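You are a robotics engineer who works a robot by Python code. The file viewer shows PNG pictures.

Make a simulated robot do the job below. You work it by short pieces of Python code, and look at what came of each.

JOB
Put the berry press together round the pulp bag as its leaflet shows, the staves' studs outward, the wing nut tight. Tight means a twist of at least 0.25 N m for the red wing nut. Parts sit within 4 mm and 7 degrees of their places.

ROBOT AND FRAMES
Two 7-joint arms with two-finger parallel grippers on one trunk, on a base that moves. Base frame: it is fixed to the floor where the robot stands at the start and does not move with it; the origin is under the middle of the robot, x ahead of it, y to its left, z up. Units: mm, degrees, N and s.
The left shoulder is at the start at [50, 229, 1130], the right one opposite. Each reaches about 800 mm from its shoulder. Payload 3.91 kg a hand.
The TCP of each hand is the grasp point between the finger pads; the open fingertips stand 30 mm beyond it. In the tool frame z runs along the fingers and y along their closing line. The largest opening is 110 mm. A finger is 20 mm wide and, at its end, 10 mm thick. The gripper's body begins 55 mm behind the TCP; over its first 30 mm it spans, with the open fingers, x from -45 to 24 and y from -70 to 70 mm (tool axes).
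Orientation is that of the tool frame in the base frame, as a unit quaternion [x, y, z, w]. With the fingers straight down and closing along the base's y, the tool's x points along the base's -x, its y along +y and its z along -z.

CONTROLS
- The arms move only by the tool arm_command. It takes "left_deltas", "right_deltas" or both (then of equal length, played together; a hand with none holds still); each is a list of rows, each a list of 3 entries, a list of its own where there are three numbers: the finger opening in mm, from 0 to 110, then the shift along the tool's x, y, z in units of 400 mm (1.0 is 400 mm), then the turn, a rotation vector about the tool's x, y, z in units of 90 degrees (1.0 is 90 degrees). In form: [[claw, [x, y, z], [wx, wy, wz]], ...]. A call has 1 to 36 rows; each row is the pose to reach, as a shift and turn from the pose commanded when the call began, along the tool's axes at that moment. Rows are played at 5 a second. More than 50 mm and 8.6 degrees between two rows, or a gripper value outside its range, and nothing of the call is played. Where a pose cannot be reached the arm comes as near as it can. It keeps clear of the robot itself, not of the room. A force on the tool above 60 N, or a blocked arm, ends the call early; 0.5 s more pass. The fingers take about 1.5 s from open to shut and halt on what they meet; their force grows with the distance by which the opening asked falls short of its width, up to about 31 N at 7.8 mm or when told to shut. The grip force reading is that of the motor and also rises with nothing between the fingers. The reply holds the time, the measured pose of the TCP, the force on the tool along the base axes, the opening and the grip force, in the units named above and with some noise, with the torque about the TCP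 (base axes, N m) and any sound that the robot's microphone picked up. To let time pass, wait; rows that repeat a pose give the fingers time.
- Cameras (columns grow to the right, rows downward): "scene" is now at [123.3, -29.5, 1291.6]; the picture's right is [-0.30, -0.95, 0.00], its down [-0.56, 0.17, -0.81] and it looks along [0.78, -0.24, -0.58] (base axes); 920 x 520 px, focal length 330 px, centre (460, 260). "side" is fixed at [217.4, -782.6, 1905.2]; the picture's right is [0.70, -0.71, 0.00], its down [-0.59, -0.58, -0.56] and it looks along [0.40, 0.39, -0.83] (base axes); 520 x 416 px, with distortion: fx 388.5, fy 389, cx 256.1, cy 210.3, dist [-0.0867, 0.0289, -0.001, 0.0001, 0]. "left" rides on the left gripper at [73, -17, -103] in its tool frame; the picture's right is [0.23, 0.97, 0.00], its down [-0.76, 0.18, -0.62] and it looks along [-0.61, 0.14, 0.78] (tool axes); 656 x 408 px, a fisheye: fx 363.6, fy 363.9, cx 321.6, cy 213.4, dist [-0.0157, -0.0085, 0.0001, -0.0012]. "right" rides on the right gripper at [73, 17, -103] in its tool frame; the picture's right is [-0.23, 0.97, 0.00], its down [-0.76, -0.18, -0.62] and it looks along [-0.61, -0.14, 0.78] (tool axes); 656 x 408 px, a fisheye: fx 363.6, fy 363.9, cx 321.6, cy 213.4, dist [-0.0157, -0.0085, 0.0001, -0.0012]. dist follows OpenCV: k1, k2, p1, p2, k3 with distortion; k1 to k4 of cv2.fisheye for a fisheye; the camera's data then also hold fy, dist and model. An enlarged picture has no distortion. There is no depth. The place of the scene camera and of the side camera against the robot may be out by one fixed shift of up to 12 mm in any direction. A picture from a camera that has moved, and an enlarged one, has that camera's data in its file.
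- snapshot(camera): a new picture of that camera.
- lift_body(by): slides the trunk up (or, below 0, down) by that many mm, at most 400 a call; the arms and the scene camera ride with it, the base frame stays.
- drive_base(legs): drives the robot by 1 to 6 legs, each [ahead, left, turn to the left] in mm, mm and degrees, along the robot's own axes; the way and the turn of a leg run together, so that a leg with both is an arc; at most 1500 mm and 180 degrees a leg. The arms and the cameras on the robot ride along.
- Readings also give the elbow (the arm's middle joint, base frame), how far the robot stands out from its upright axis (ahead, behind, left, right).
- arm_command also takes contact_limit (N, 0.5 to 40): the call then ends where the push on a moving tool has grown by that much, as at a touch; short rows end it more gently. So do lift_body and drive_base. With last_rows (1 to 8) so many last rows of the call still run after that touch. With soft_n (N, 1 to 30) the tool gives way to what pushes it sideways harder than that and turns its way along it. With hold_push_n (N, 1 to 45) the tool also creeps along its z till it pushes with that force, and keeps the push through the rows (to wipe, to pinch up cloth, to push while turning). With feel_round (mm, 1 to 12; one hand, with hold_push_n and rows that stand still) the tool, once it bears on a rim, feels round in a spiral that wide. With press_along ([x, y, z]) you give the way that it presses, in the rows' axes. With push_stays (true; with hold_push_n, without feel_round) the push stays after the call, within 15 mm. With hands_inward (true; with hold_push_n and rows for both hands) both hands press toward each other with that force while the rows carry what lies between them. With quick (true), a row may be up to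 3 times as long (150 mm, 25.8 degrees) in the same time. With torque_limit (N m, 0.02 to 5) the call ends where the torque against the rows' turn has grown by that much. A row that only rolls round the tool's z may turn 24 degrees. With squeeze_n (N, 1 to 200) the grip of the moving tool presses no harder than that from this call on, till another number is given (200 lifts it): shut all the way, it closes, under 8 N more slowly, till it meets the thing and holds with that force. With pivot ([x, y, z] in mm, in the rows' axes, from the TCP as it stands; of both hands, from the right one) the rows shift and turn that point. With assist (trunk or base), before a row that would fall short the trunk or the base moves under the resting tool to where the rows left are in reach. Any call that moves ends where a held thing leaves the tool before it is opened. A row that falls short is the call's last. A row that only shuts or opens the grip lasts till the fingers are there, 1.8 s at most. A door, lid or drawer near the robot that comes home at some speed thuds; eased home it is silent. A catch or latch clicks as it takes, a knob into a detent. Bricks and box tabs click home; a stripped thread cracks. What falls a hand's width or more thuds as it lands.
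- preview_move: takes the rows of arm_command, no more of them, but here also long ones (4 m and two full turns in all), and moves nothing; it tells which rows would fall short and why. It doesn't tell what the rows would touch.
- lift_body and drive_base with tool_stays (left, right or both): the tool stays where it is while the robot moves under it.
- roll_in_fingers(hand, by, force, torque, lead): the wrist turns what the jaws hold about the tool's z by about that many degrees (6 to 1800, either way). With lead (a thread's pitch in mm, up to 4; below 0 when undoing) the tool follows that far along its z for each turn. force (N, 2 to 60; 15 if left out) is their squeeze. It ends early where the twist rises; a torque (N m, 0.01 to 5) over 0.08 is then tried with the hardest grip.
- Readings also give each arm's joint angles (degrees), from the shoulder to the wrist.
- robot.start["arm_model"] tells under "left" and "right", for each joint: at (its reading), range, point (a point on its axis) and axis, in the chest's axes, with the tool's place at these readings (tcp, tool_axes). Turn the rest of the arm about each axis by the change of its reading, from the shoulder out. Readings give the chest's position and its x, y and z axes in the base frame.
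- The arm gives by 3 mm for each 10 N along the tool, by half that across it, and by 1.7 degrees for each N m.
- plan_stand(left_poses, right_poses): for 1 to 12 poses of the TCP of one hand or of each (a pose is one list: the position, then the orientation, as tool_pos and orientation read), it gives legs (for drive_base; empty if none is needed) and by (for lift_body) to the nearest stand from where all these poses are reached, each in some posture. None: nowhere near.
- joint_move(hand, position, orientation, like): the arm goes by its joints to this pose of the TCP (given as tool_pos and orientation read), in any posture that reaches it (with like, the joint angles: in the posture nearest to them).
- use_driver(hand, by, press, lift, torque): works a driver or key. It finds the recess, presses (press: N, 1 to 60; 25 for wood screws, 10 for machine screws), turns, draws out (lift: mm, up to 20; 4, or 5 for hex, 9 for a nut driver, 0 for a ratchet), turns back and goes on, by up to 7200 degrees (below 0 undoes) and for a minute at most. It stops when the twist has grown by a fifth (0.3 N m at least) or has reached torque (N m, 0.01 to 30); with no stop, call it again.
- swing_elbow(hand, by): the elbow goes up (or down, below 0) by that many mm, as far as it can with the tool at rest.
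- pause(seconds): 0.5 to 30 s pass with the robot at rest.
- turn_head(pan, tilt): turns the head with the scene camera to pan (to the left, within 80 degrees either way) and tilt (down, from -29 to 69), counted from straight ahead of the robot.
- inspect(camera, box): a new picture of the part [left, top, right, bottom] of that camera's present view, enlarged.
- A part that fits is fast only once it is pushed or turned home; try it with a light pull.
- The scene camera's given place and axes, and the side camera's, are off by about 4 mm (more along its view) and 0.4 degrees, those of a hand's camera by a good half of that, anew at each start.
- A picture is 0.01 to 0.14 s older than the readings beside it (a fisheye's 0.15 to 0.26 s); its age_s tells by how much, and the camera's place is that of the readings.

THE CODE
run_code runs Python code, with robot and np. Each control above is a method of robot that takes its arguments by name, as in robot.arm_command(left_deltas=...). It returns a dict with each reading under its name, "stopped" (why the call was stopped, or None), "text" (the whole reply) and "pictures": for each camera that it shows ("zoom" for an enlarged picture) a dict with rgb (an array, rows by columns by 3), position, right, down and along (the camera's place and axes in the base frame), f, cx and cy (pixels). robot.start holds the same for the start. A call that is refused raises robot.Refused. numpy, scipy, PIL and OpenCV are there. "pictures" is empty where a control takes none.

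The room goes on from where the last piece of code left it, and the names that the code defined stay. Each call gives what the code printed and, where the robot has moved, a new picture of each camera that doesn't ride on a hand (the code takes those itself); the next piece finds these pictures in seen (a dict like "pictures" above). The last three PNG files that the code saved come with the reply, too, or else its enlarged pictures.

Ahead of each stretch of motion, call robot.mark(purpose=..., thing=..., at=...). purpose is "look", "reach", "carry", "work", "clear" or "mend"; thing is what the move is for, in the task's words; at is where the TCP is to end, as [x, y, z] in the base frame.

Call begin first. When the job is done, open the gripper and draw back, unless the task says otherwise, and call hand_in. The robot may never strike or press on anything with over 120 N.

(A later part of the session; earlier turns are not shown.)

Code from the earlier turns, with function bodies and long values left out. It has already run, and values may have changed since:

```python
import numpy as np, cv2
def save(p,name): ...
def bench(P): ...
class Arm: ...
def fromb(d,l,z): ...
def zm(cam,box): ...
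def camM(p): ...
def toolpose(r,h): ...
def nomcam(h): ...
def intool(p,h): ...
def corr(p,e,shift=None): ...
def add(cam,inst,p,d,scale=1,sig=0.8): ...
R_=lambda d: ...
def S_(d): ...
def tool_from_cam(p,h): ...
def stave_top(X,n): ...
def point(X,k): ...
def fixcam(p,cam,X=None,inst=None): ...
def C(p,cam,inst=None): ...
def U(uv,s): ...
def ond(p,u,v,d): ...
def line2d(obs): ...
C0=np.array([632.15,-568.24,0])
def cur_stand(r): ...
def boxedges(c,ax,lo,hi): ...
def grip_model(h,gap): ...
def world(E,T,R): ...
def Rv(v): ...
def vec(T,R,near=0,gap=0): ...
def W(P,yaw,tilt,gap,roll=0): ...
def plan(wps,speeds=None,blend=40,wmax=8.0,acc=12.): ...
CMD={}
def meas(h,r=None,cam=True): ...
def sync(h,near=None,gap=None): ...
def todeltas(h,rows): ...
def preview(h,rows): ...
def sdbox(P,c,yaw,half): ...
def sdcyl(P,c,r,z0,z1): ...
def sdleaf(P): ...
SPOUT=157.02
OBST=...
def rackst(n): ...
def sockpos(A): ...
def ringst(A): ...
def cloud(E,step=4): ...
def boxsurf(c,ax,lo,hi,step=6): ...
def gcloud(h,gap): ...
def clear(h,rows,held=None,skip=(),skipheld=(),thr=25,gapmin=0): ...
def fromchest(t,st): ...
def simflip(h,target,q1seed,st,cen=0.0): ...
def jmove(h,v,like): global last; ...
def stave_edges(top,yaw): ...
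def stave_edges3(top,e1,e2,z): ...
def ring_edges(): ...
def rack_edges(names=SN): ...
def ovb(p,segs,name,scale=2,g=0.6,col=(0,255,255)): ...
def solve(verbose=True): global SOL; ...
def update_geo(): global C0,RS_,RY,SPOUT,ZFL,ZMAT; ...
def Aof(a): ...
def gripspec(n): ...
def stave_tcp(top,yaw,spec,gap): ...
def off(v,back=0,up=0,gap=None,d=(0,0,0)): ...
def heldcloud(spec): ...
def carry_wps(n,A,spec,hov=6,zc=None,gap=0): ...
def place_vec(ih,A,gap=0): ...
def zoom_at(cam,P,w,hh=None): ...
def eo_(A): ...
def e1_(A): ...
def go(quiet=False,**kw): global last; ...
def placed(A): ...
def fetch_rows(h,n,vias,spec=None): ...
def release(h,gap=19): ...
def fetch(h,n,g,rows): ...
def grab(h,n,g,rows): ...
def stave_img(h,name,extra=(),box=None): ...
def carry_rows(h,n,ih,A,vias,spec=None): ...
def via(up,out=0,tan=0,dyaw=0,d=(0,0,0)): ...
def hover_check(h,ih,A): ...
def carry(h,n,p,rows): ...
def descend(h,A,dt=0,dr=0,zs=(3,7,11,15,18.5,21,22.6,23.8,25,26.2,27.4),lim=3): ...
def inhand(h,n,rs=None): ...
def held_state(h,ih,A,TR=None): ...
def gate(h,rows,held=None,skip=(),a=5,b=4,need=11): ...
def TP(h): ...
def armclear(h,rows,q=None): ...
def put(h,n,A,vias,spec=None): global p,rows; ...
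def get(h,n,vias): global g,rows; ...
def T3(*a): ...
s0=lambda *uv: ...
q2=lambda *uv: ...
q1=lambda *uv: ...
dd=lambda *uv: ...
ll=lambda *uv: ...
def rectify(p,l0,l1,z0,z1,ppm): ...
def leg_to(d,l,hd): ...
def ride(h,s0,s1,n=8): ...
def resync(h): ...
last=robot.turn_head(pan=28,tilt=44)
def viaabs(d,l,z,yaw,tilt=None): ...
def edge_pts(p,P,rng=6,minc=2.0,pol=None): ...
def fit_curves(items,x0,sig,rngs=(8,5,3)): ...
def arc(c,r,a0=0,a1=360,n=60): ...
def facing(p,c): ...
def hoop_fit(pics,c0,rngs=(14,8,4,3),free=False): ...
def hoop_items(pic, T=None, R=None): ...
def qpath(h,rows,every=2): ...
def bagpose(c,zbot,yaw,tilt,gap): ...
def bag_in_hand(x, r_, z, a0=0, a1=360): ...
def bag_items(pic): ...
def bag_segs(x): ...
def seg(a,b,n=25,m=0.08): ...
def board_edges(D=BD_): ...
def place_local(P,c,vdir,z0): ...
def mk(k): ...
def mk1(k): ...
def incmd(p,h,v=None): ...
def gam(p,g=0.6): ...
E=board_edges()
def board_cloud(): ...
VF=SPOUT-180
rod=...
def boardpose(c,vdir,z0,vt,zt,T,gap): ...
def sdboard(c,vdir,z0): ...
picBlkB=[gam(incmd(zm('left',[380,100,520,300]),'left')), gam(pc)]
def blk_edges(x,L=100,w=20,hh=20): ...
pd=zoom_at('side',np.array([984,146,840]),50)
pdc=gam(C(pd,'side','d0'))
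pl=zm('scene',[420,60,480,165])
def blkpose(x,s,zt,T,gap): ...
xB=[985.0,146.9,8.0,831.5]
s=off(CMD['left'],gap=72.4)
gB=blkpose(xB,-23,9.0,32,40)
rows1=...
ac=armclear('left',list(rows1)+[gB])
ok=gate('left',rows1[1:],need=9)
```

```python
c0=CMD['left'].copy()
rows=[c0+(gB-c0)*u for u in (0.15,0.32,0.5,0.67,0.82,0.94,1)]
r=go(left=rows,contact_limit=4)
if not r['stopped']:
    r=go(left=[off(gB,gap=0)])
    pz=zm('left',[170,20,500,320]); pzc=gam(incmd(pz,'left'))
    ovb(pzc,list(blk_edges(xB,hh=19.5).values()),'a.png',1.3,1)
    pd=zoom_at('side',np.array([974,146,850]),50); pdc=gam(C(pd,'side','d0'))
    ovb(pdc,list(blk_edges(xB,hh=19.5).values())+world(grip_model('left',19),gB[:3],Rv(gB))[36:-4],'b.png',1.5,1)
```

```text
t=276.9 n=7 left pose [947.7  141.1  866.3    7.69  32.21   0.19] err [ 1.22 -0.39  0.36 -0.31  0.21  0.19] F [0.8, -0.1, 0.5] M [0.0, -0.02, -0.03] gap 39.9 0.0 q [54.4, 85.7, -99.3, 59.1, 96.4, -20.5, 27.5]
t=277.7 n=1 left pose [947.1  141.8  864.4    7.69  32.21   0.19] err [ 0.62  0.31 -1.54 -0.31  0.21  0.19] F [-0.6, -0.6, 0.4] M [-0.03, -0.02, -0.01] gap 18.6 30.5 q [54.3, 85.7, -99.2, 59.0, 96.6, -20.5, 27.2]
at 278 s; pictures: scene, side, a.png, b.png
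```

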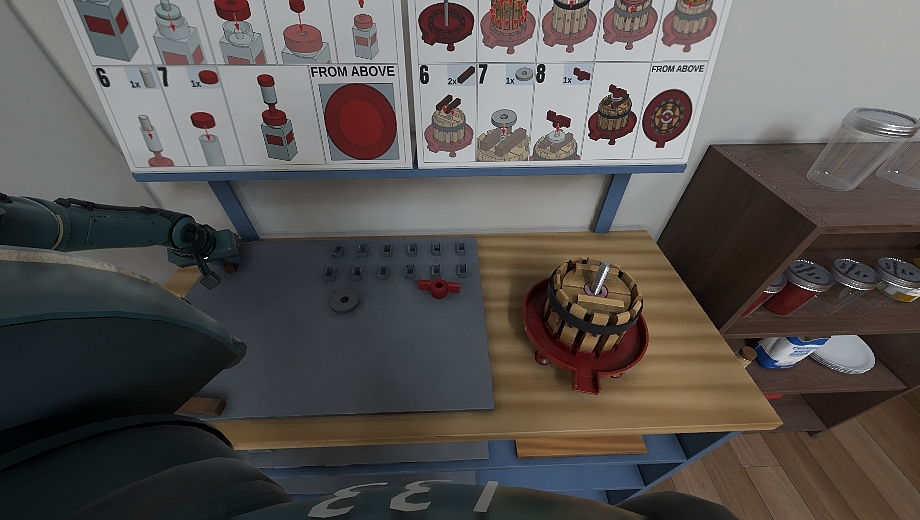

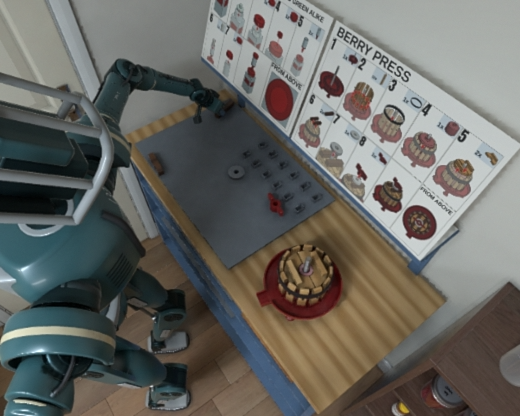

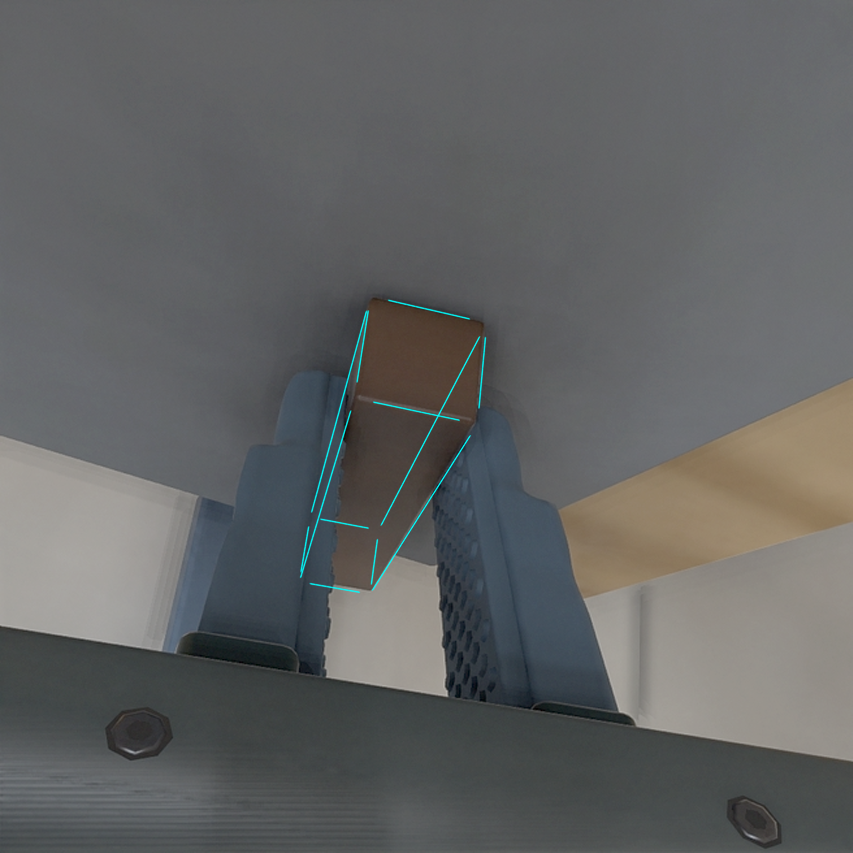

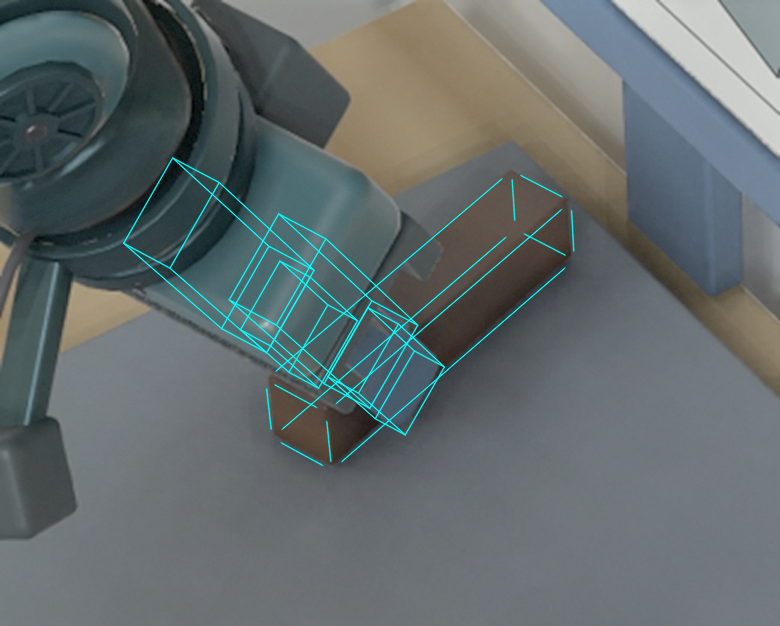

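```python
pl=zm('scene',[630,78,706,158]); save(pl,'a.png')
pl2=zm('side',[392,196,446,246]); save(gam(pl2,0.8),'b.png')
pl3=zm('scene',[530,60,645,165]); save(pl3,'c.png')
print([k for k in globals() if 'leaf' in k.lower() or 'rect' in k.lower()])
```

```text
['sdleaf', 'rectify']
at 278 s; pictures: a.png, b.png, c.png
```

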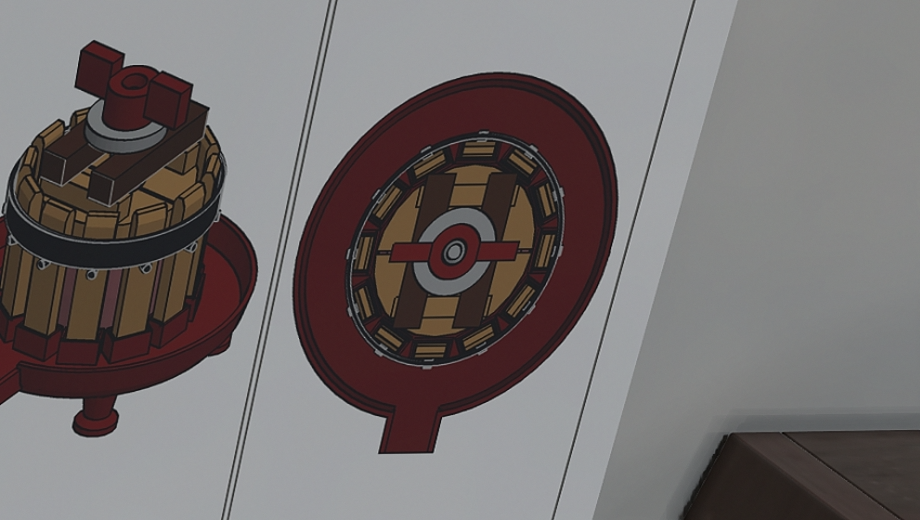

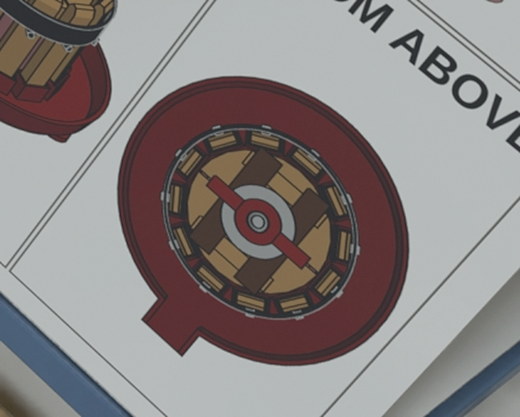

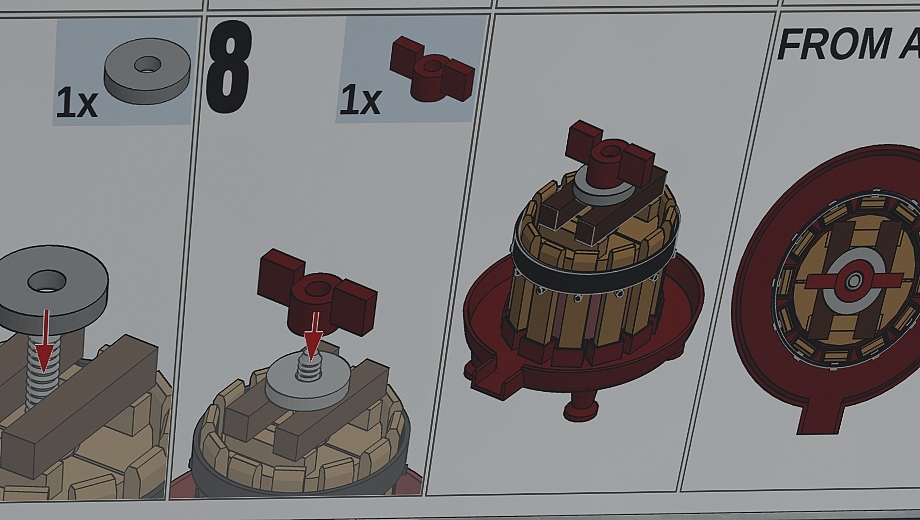

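```python
pl=zm('scene',[652,100,684,138]); save(gam(pl,0.7),'a.png')
g=CMD['left'].copy(); OBST.pop('blockB',None)
def blkcloud(x): 
    return boxsurf(np.array([x[0],x[1],x[3]]),np.array([e1_(x[2]),e1_(x[2]+90),[0,0,1]]),[-50,-10,0],[50,10,20])
heldK=(blkcloud(xB)-g[:3])@Rv(g); cK=(np.array([xB[0],xB[1],xB[3]])-g[:3])@Rv(g); print(cK,heldK.shape,heldK.min(0),heldK.max(0))
UB=21.3
xR=np.r_[C0[:2]+UB*e1_(VF-90)[:2],VF,972.8]; xL=np.r_[C0[:2]+UB*e1_(VF+90)[:2],VF,972.8]
pR=blkpose(xR,-23,9.0,32,0); print(pR,bench(pR[:3]))
rowsK=plan([off(g,gap=0),off(g,back=30,up=12,gap=0),W(fromb(830,190,945),3,32,0),W(fromb(705,-290,1066),-19,32,0),off(pR,up=68),off(pR,up=16)],[18,30,44,32,16],blend=[15,50,70,14],acc=8)
qpath('left',rowsK,2); ac=armclear('left',rowsK); print(ac)
rk=[off(v,gap=19) for v in rowsK]; ok=gate('left',rk,heldK,need=9)
print(clear('left',[off(pR,up=16,gap=19),off(pR,gap=19),off(pR,gap=26)],heldK,thr=12))
```

```text
[-14.74  -0.    49.82] (212, 3) [-67.74 -10.     6.36] [27.67 10.   76.32]
[ 587.39 -572.03 1007.24  -22.96   32.      0.      0.  ] [ 671.79 -470.05 1007.24]
0 [909. 291. 871.] [ 8. 32.] [ 55.  87. -99.  61.  94. -22.  29.] dq 2.0 0.0
2 [896. 285. 900.] [ 8. 32.] [ 57.  93. -96.  70.  85. -25.  36.] dq 5.0 0.0
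4 [867. 244. 922.] [ 6. 32.] [ 58. 100. -94.  86.  69. -30.  52.] dq 8.0 0.0
6 [836. 194. 942.] [ 3. 32.] [ 58. 105. -92. 101.  58. -36.  63.] dq 7.0 0.0
8 [812. 120. 963.] [-0. 32.] [ 60. 105. -89. 115.  50. -46.  72.] dq 7.0 0.0
10 [791.  40. 983.] [-4. 32.] [ 62. 100. -85. 125.  47. -58.  78.] dq 6.0 0.0
12 [ 770.  -41. 1003.] [-8. 32.] [ 65.  90. -81. 132.  46. -72.  84.] dq 7.0 0.0
14 [ 749. -122. 1024.] [-11.  32.] [ 68.  75. -78. 134.  48. -86.  89.] dq 8.0 0.0
16 [ 728. -203. 1044.] [-15.  32.] [ 72.  58. -77. 131.  49. -97.  93.] dq 9.0 0.0
18 [ 708. -281. 1061.] [-18.  32.] [  76.   42.  -78.  124.   51. -103.   96.] dq 8.0 0.0
20 [ 694. -348. 1069.] [-20.  32.] [  79.   29.  -79.  115.   51. -105.   97.] dq 6.0 0.0
22 [ 683. -409. 1072.] [-22.  32.] [  81.   18.  -81.  104.   51. -103.   96.] dq 6.0 0.0
24 [ 673. -464. 1073.] [-23.  32.] [  83.    8.  -82.   92.   51. -101.   94.] dq 5.0 0.0
26 [ 672. -470. 1042.] [-23.  32.] [ 81.   8. -85.  90.  49. -98.  95.] dq 1.0 0.0
28 [ 672. -470. 1023.] [-23.  32.] [ 79.   8. -87.  90.  48. -96.  96.] dq 1.0 0.0
({'shelf': (32, 1)}, 10, array([ 79.,   8., -87.,  90.,  48., -96.,  96.]), array([ 668., -161., 1179.]))
gate True 29 {'mat': (9.6, 0.0), 'held:mat': (5.9, 0.0), 'held:rod': (3.3, 28.0), 'rod': (6.6, 26.5), 'held:r37': (18.1, 28.0), 'held:r-83': (18.1, 28.0), 'held:boardF': (16.0, 28.0), 'held:boardN': (16.0, 28.0), 'boardN': (19.7, 28.0), 'held:r67': (20.7, 28.0), 'held:r-113': (20.7, 28.0), 'r-53': (23.6, 28.0), 'held:r7': (23.7, 28.0), 'held:r-53': (23.7, 28.0)} mid {'held:rod': (18.1, 19.0)} every row is in reach
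{'rod': (6.5, 1.5), 'held:rod': (3.3, 2.0), 'boardN': (3.7, 1.0), 'held:r37': (2.4, 2.0), 'held:r-83': (2.4, 2.0), 'held:boardF': (0.0, 1.0), 'held:boardN': (0.0, 1.0), 'r-53': (8.3, 2.0), 'held:r67': (10.3, 2.0), 'held:r-113': (10.3, 2.0)}
at 278 s; pictures: scene, side, a.png
```

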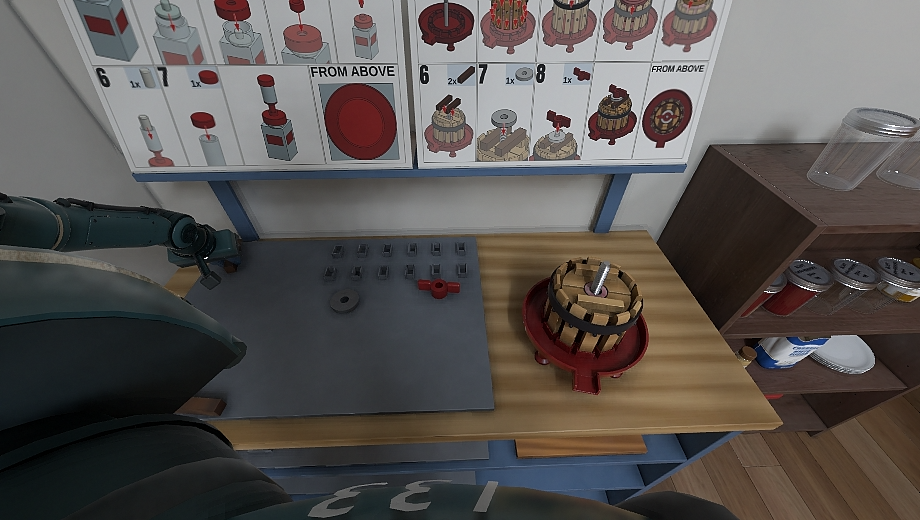

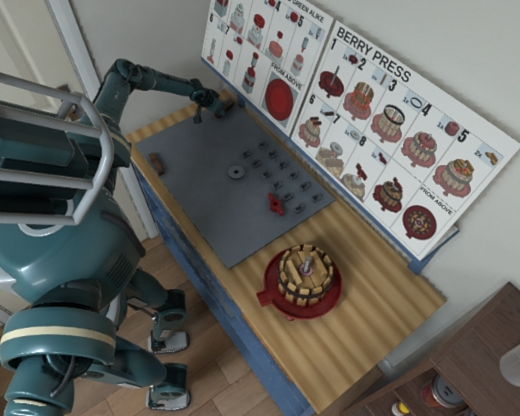

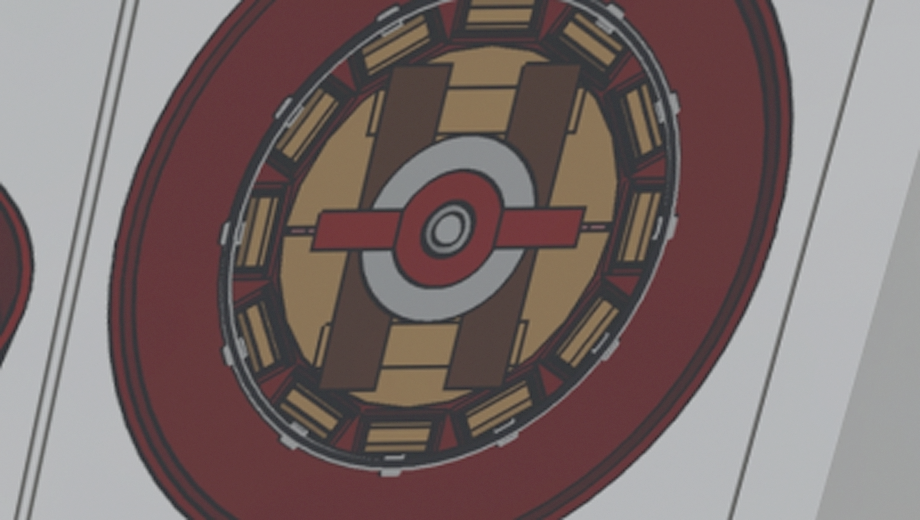

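```python
UB=21.7
xR=np.r_[C0[:2]+UB*e1_(VF-90)[:2],VF,972.8]; xL=np.r_[C0[:2]+UB*e1_(VF+90)[:2],VF,972.8]
pR=blkpose(xR,-23,9.0,32,0)
rowsK=plan([off(g,gap=0),off(g,back=30,up=12,gap=0),W(fromb(830,190,945),3,32,0),W(fromb(705,-290,1066),-19,32,0),off(pR,up=68,d=e1_(VF-90)*11),off(pR,up=15,d=e1_(VF-90)*0.7)],[18,30,44,32,15],blend=[15,50,70,16],acc=8)
rk=[off(v,gap=19) for v in rowsK]; ok=gate('left',rk,heldK,need=9)
if ok:
    robot.mark(purpose='carry',thing='block',at=pR[:3].round(1).tolist())
    r=go(left=list(rowsK)+[rowsK[-1]])
    def held_x(v,cK): 
        c=v[:3]+Rv(v)@cK; return [c[0],c[1],v[3],c[2]]
    hx=held_x(CMD['left'],cK)
    pz=zm('left',[170,20,500,320]); pzc=gam(incmd(pz,'left'),0.8)
    ovb(pzc,list(blk_edges(hx,hh=19.5).values())+rod[:2],'a.png',1.3,1)
    pd=zoom_at('side',np.r_[C0[:2],985],70); pdc=gam(C(pd,'side','d0'),0.8)
    ovb(pdc,list(blk_edges(hx,hh=19.5).values())+rod[:2],'b.png',1.5,1)
```

```text
gate True 29 {'mat': (9.8, 0.0), 'held:mat': (6.1, 0.0), 'held:rod': (4.4, 28.0), 'rod': (6.8, 28.0), 'boardN': (18.7, 28.0), 'held:r37': (17.1, 28.0), 'held:r-83': (17.1, 28.0), 'held:boardF': (15.0, 28.0), 'held:boardN': (15.0, 28.0), 'r-53': (22.3, 28.0), 'held:r67': (19.9, 28.0), 'held:r7': (22.3, 28.0), 'held:r-53': (22.3, 28.0), 'held:r-113': (19.9, 28.0)} mid {'held:rod': (17.6, 18.5)} every row is in reach
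t=283.9 n=30 left pose [ 585.5  -573.   1020.4   -22.89   32.12    0.13] err [-1.46  0.04 -1.84  0.08  0.12  0.13] F [-0.3, -0.4, -0.4] M [0.0, 0.02, -0.02] gap 18.6 31.2 q [79.1, 7.4, -87.3, 90.0, 47.3, -95.6, 96.8]
at 284 s; pictures: scene, side, a.png, b.png
```

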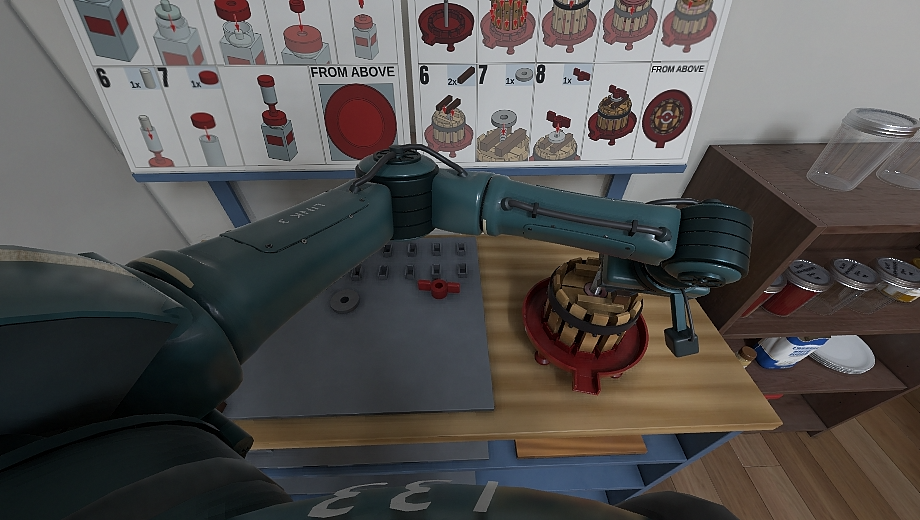

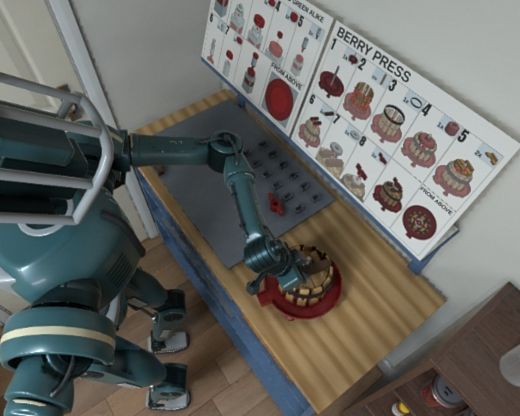

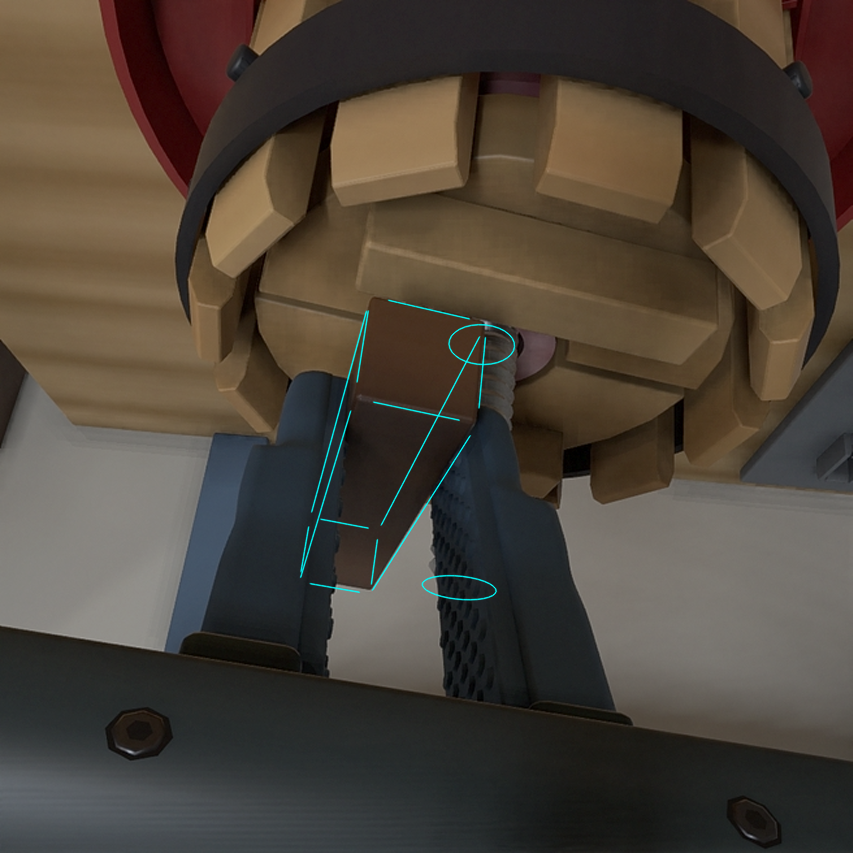

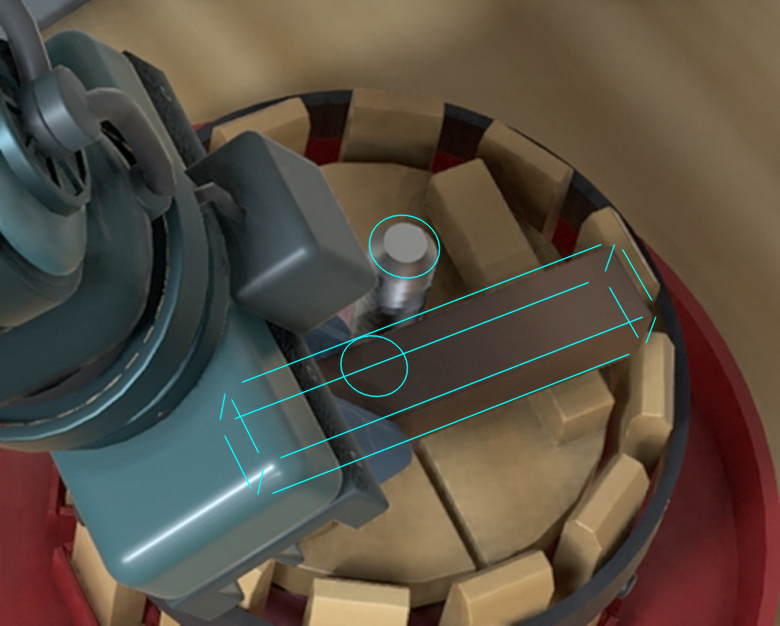

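```python
pR[:3]+=e1_(VF)*0.4
c0=CMD['left'].copy()
rows=[off(pR,up=u) for u in (11.5,8,5,2.8,1.2,0,-1,-2)]
r=go(left=rows,contact_limit=3)
print(CMD['left'],pR)
pd=zoom_at('side',np.r_[C0[:2],985],70); pdc=gam(C(pd,'side','d0'),0.8)
ovb(pdc,list(blk_edges(xR,hh=19.5).values())+rod[:2],'b.png',1.5,1)
save(gam(zm('left',[170,20,500,320]),0.8),'a.png')
```

```text
t=285.9 n=8 left pose [ 586.1  -573.1  1007.3   -22.89   32.12    0.13] err [-1.5  -0.55 -0.    0.08  0.12  0.13] F [0.7, -0.5, 0.7] M [-0.01, -0.04, -0.02] gap 18.6 31.1 q [77.8, 7.4, -88.0, 89.5, 46.0, -94.5, 97.0]
  >> ["stopped in row 7 (left hand): the force on the tool changed by as much as was asked; the commanded pose now lies on the row's line, as far along as the tool got"]
[ 587.6  -572.55 1007.3   -22.96   32.      0.      0.  ] [ 587.6  -572.55 1007.24  -22.96   32.      0.      0.  ]
at 286 s; pictures: scene, side, b.png, a.png
```

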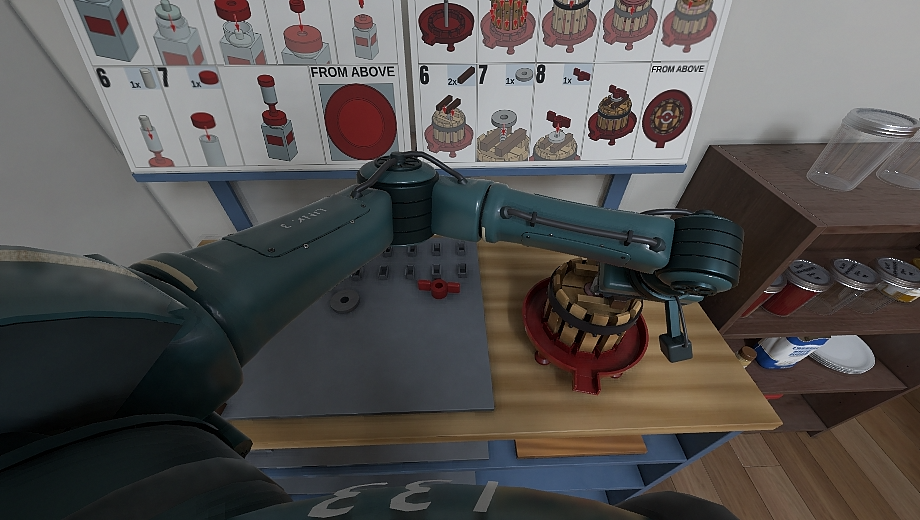

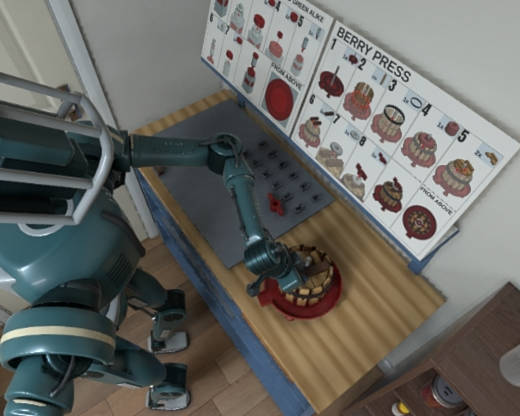

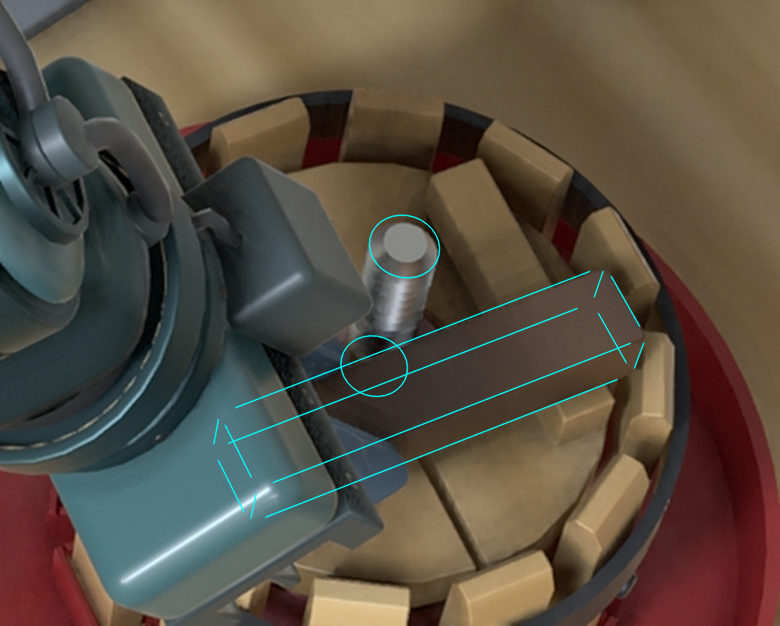

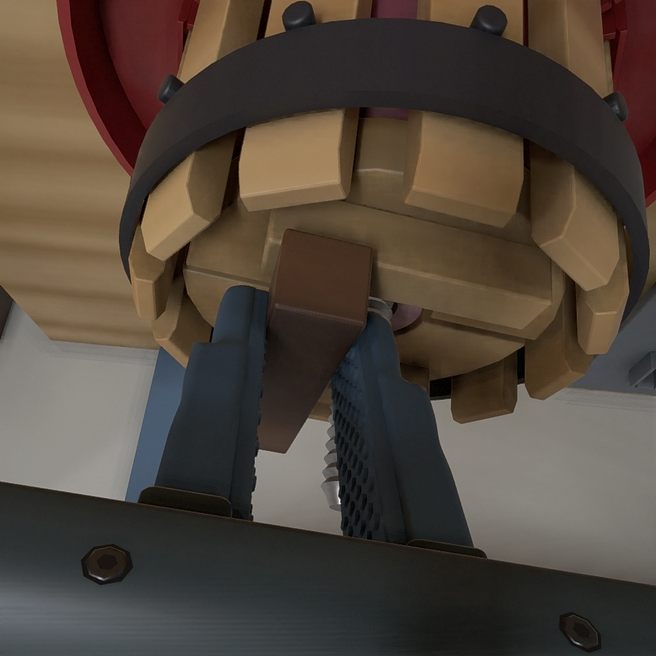

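```python
OBST['blockR']=lambda P,x=xR.copy(): sdbox(P,[x[0],x[1],x[3]+9.75],x[2],np.array([50,9.8,9.75]))
s=off(CMD['left'],gap=27)
for yA in (75.2,-104.8):
  for T in (0,8,16):
    xA=[617.2,109.4,yA,831.5]; gA=blkpose(xA,-25,4+10*np.sin(np.radians(T)),T,40)
    for yP in (VF,VF+180,VF-180):
        if abs(yP-yA)>130: continue
        xx=xL.copy(); xx[2]=yP; pL=blkpose(xx,-25,4+10*np.sin(np.radians(T)),T,19)
        ym=-23+(yA+23)*0.25
        r1=plan([s,off(s,back=25,up=10),W(fromb(690,-300,1020),ym,25,36),W(fromb(680,100,960),yA-(yA+23)*0.12,T,40),off(gA,up=55),gA],[12,35,42,30,15],blend=[15,60,70,25],acc=8)
        r2=plan([gA,off(gA,up=50),W(fromb(690,50,960),yA+(yP-yA)*0.25,T,19),W(fromb(700,-330,1035),yP,T,19),off(pL,up=25),pL],[20,40,42,25,10],blend=[25,60,60,15],acc=8)
        a1=armclear('left',r1); a2=armclear('left',r2,q=a1[2])
        print(yA,T,round(yP),len(r1),a1[:3],len(r2),a2[:3])
```

```text
75.2 0 -23 26 ({}, 8, array([  54.,  117., -112.,  121.,   73.,  -35.,  123.])) 24 ({}, 15, array([ 78.,  13., -80.,  76.,  77., -94.,  77.]))
75.2 0 157 26 ({}, 8, array([  54.,  117., -112.,  121.,   73.,  -35.,  123.])) 25 ({'shelf': (43, 24)}, 0, array([  56.,  -23.,   27.,   68.,  -48., -113.,  172.]))
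75.2 8 -23 26 ({}, 7, array([  54.,  115., -112.,  125.,   57.,  -43.,  140.])) 24 ({}, 12, array([ 78.,  15., -81.,  83.,  70., -93.,  83.]))
75.2 8 157 26 ({}, 7, array([  54.,  115., -112.,  125.,   57.,  -43.,  140.])) 25 ({'shelf': (13, 24)}, 0, array([  64.,  -23.,   41.,   59.,  -54., -113.,  172.]))
75.2 16 -23 26 ({}, 7, array([  53.,  111., -111.,  128.,   47.,  -53.,  152.])) 24 ({}, 9, array([ 79.,  16., -84.,  89.,  63., -93.,  89.]))
75.2 16 157 26 ({}, 7, array([  53.,  111., -111.,  128.,   47.,  -53.,  152.])) 25 ({}, 0, array([ 104.,   -9., -147.,   39.,  164.,  -78.,  172.]))
-104.8 0 -23 28 ({}, 10, array([  66.,  122., -119.,  112.,   83.,  -39.,  -75.])) 25 ({}, 16, array([ 81.,  14., -83.,  76.,  80., -92.,  78.]))
-104.8 0 -203 28 ({}, 10, array([  66.,  122., -119.,  112.,   83.,  -39.,  -75.])) 26 ({}, 16, array([  82.,   10.,  -84.,   61.,   81.,  -91., -113.]))
-104.8 8 -23 28 ({}, 9, array([  71.,  124., -121.,  107.,   99.,  -42.,  -93.])) 25 ({}, 13, array([ 80.,  15., -83.,  83.,  72., -92.,  83.]))
-104.8 8 -203 28 ({}, 9, array([  71.,  124., -121.,  107.,   99.,  -42.,  -93.])) 26 ({}, 18, array([  83.,    6.,  -84.,   50.,   89.,  -93., -120.]))
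-104.8 16 -23 28 ({}, 8, array([  77.,  125., -124.,  100.,  112.,  -48., -108.])) 25 ({}, 10, array([ 78.,  16., -83.,  89.,  62., -93.,  88.]))
-104.8 16 -203 28 ({}, 8, array([  77.,  125., -124.,  100.,  112.,  -48., -108.])) 26 ({}, 16, array([  84.,    0.,  -87.,   34.,   96.,  -98., -129.]))
at 286 s; pictures: none, as the robot has not moved
```

```python
xA=[617.2,109.4,75.2,831.5]; gA=blkpose(xA,-26,4.5,0,42)
r1=plan([s,off(s,back=14,up=16),off(s,back=32,up=26),W(fromb(700,-300,1030),2,24,34),W(fromb(700,80,965),62,4,42),off(gA,up=60),off(gA,up=26)],[11,20,36,42,28,14],blend=[8,15,60,70,22],acc=8)
qpath('left',r1,2); ac=armclear('left',list(r1)+[gA]); print(ac)
ok=gate('left',r1,need=9)
if ok:
    robot.mark(purpose='clear',thing='block',at=off(s,back=14,up=16)[:3].round(1).tolist())
    release('left',27); print(last['left_finger_gap'],last['left_force'])
    robot.mark(purpose='reach',thing='second block',at=gA[:3].round(1).tolist())
    r=go(left=list(r1)+[r1[-1]])
    pz=zm('left',[170,0,500,300]); pzc=gam(incmd(pz,'left'))
    ovb(pzc,list(blk_edges(xA,hh=19.5).values()),'a.png',1.3,1)
    pz=zoom_at('scene',np.r_[C0[:2],975],140)
    ovb(C(pz,'scene'),list(blk_edges(xR,hh=19.5).values()),'b.png',1,0.8)
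```

```text
0 [ 671. -470. 1013.] [-23.  32.] [ 78.   7. -88.  90.  47. -95.  97.] dq 1.0 0.0
2 [ 665. -469. 1035.] [-23.  32.] [ 80.   7. -86.  92.  49. -97.  97.] dq 1.0 0.0
4 [ 661. -445. 1057.] [-20.  31.] [  82.   10.  -84.   97.   52. -102.  101.] dq 4.0 0.0
6 [ 678. -381. 1045.] [-10.  28.] [  80.   20.  -83.  105.   55. -106.  108.] dq 5.0 0.0
8 [ 694. -312. 1032.] [ 0. 25.] [  78.   31.  -82.  112.   59. -107.  115.] dq 6.0 0.0
10 [ 700. -235. 1019.] [12. 21.] [  74.   45.  -80.  120.   63. -106.  123.] dq 7.0 0.0
12 [ 700. -154. 1005.] [25. 16.] [  70.   60.  -78.  127.   66. -102.  129.] dq 8.0 0.0
14 [700. -73. 991.] [38. 12.] [ 66.  78. -77. 130.  70. -93. 130.] dq 9.0 0.0
16 [700.   8. 977.] [51.  8.] [ 62.  94. -78. 129.  75. -80. 127.] dq 8.0 0.0
18 [685.  79. 962.] [61.  4.] [ 59. 107. -83. 126.  79. -68. 123.] dq 6.0 0.0
20 [651. 125. 948.] [68.  2.] [ 57. 117. -90. 127.  81. -58. 121.] dq 5.0 0.0
22 [612. 161. 934.] [73.  1.] [ 55. 124. -98. 128.  81. -49. 118.] dq 4.0 0.0
24 [589. 181. 910.] [75.  0.] [  55.  125. -106.  126.   79.  -42.  117.] dq 3.0 0.0
26 [589. 181. 892.] [75.  0.] [  55.  122. -109.  124.   77.  -39.  119.] dq 1.0 0.0
({}, 8, array([  55.,  118., -113.,  121.,   73.,  -36.,  123.]), array([ 444.,  273., 1303.]))
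gate True 27 {'rod': (7.7, 0.0), 'r-53': (12.4, 0.0), 'r-83': (18.1, 0.0), 'boardN': (9.4, 0.0), 'blockR': (3.7, 0.5), 'blockA': (15.5, 26.0)} mid {'rod': (25.8, 0.0)} every row is in reach
26.7 [-0.8, 0.2, 0.7]
t=292.2 n=28 left pose [610.6   85.5  893.3   74.89   0.13   0.39] err [ 0.04  1.24  1.3  -0.31  0.13  0.39] F [-0.2, -0.1, 0.6] M [-0.01, -0.02, 0.0] gap 41.6 0.1 q [69.1, 125.7, -115.6, 124.0, 74.3, -47.9, 115.9]
at 292 s; pictures: scene, side, a.png, b.png
```

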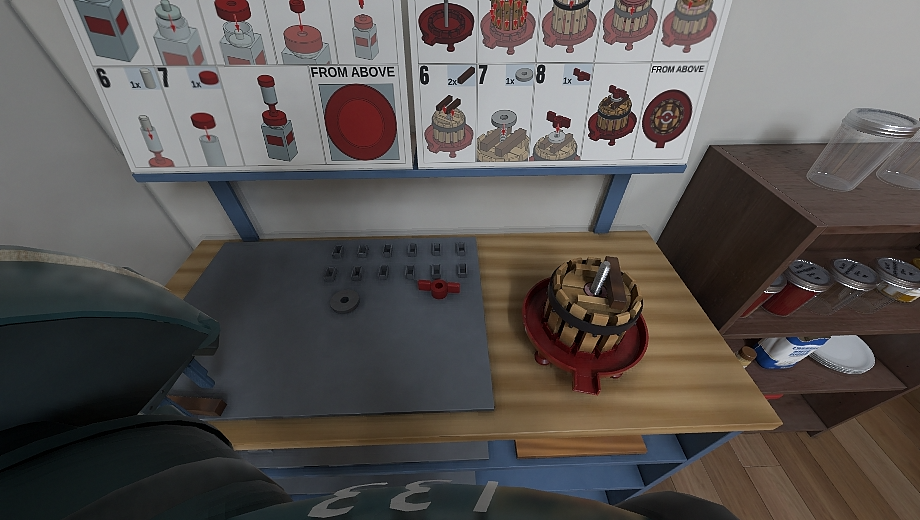

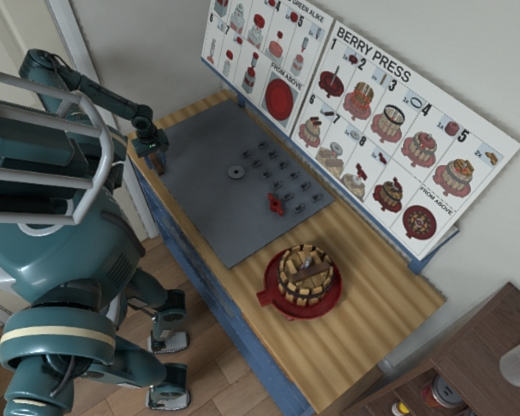

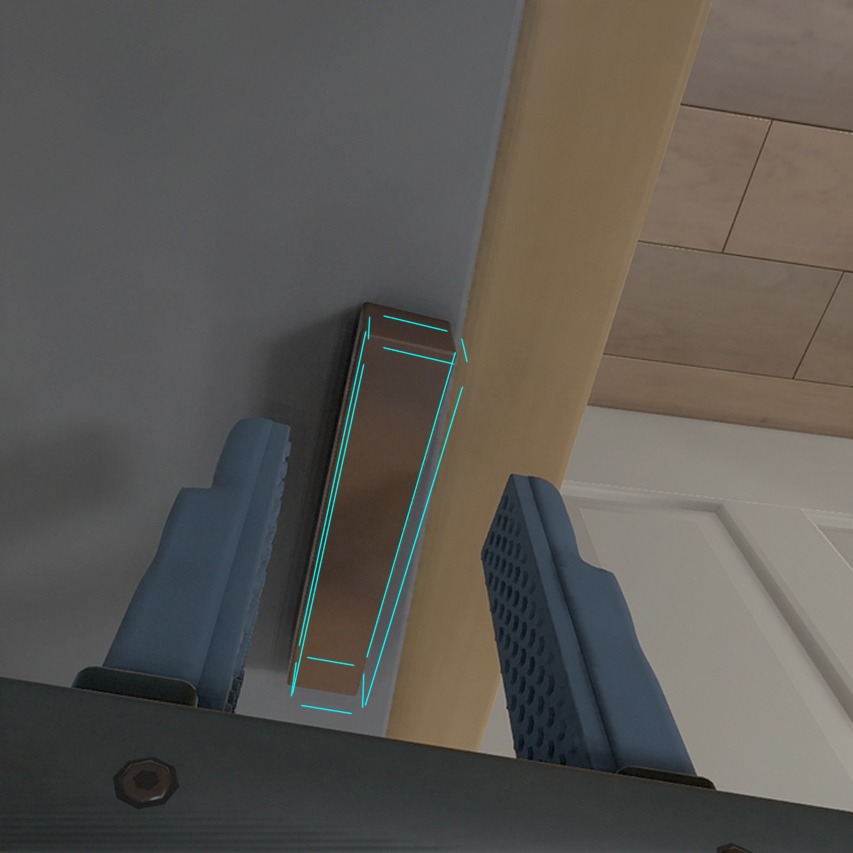

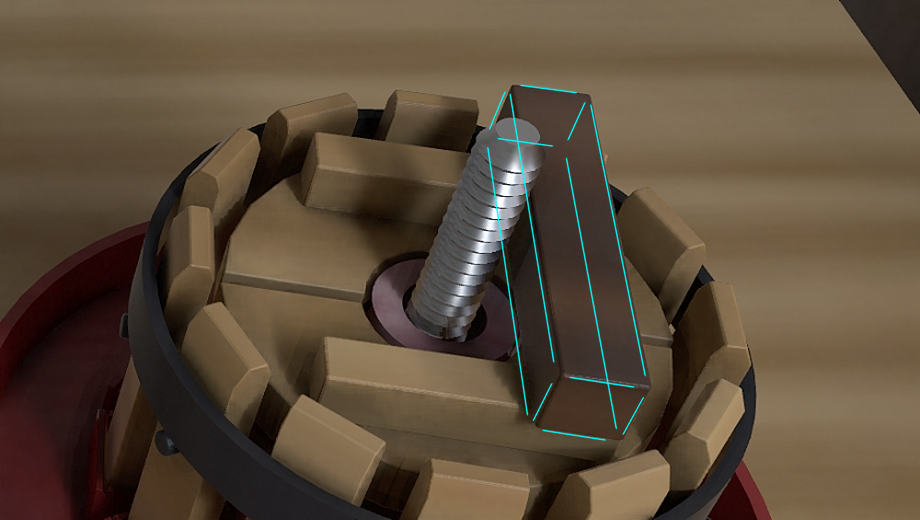

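```python
mkb=lambda k:(lambda x:blk_edges(x,w=19.6,hh=19.5)[k])
x=fit_curves([(pzc,mkb(k)) for k in ('bn','tn','tf','tL','tR')],[619,107,75.2,831.5],[5,5,3,3],rngs=(14,8,5,3))
ovb(pzc,[mkb(k)(x) for k in ('bn','tn','tf','tL','tR')],'a.png',1.3,1)
ps=zoom_at('scene',np.array([610,80,845]),90); psc=gam(C(ps,'scene'))
ovb(psc,list(blk_edges(xA,w=19.6,hh=19.5).values()),'b.png',1,1)
pd=zoom_at('side',np.array([615,100,850]),50); pdc=gam(C(pd,'side','d0'))
ovb(pdc,list(blk_edges(xA,w=19.6,hh=19.5).values())+world(grip_model('left',42),CMD['left'][:3],Rv(CMD['left']))[36:-4],'c.png',1.5,1)
```

```text
fit [619.44 106.83  75.1  830.99] med res 0.23 n 84
at 292 s; pictures: a.png, b.png, c.png
```

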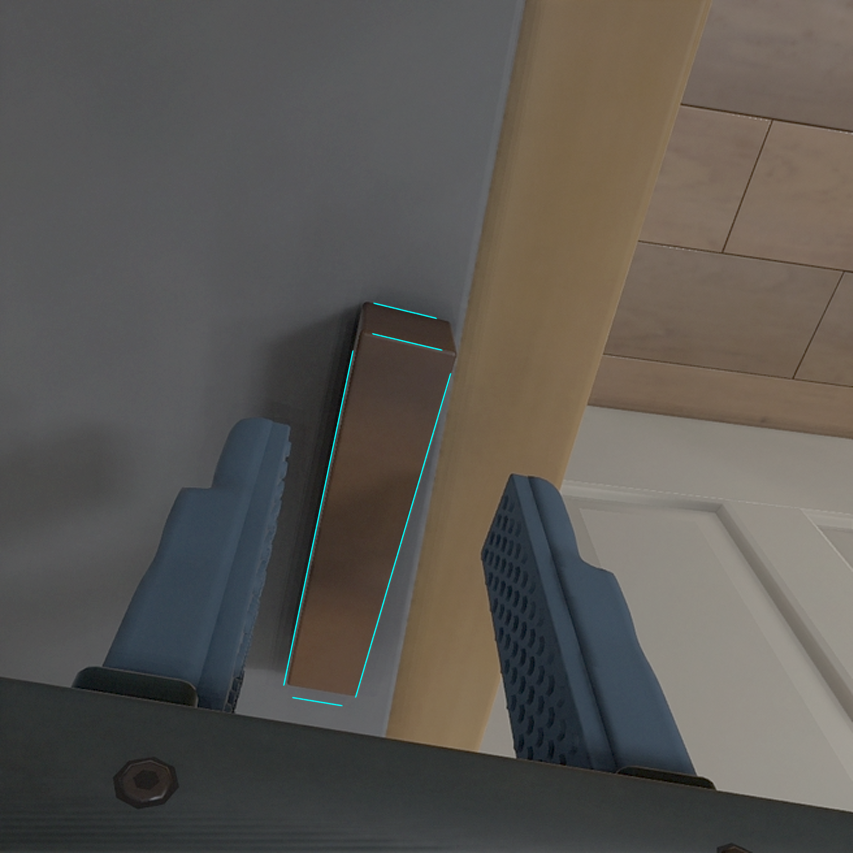

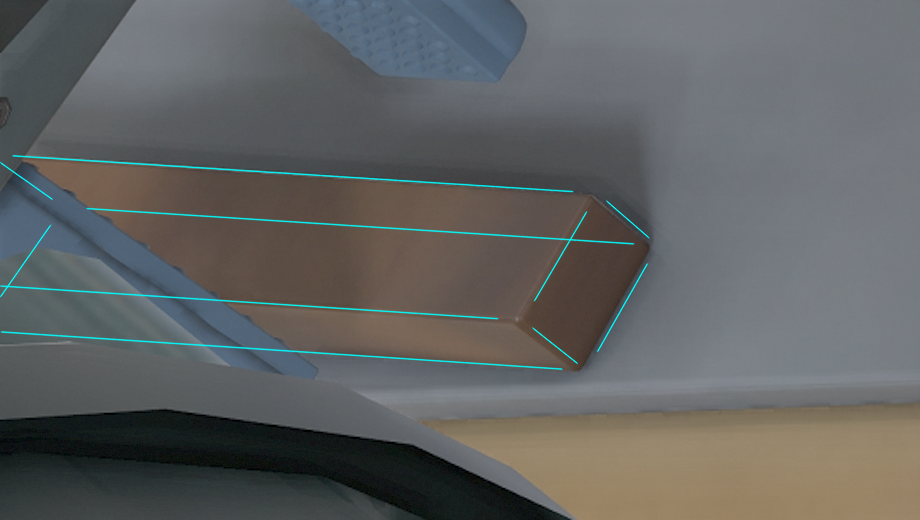

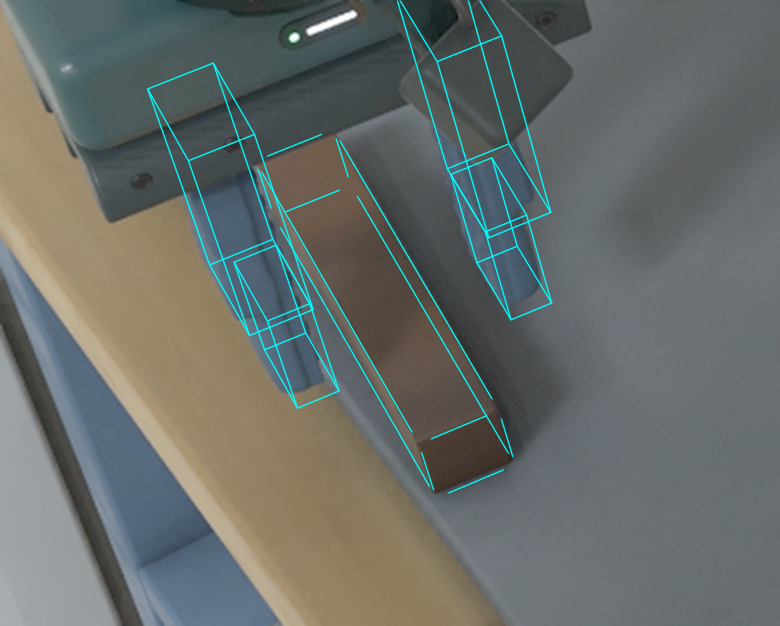

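```python
rows=[off(gA,up=u) for u in (22,17,12,7.5,3.5,1,0)]
r=go(left=rows,contact_limit=4)
if not r['stopped']:
    r=go(left=[off(gA,gap=0)])
    pz=zm('left',[170,0,500,320]); pzc=gam(incmd(pz,'left'))
    x=fit_curves([(pzc,mkb(k)) for k in ('bn','tn')],xA,[3,3,1,1],rngs=(10,6,3))
    ovb(pzc,list(blk_edges(xA,w=19.6,hh=19.5).values()),'a.png',1.3,1)
    ps=zoom_at('scene',np.array([610,80,845]),90); psc=gam(C(ps,'scene'))
    ovb(psc,list(blk_edges(xA,w=19.6,hh=19.5).values())+world(grip_model('left',18.6),CMD['left'][:3],Rv(CMD['left']))[36:-4],'b.png',1,1)
```

```text
t=293.9 n=7 left pose [611.    84.6  866.8   74.89   0.11   0.23] err [ 0.44  0.34  0.8  -0.31  0.11  0.23] F [0.5, -0.1, 0.4] M [-0.03, 0.02, 0.0] gap 41.6 0.0 q [71.8, 121.8, -121.9, 120.7, 70.6, -44.6, 118.7]
t=294.7 n=1 left pose [610.7   83.7  867.4   74.89   0.13   0.39] err [ 0.14 -0.56  1.4  -0.31  0.13  0.39] F [-0.1, -0.5, 0.6] M [-0.02, 0.0, 0.0] gap 19.1 31.1 q [71.7, 121.9, -122.0, 120.8, 70.5, -44.5, 118.7]
fit [617.13 109.12  75.46 831.57] med res 0.14 n 24
at 295 s; pictures: scene, side, a.png, b.png
```

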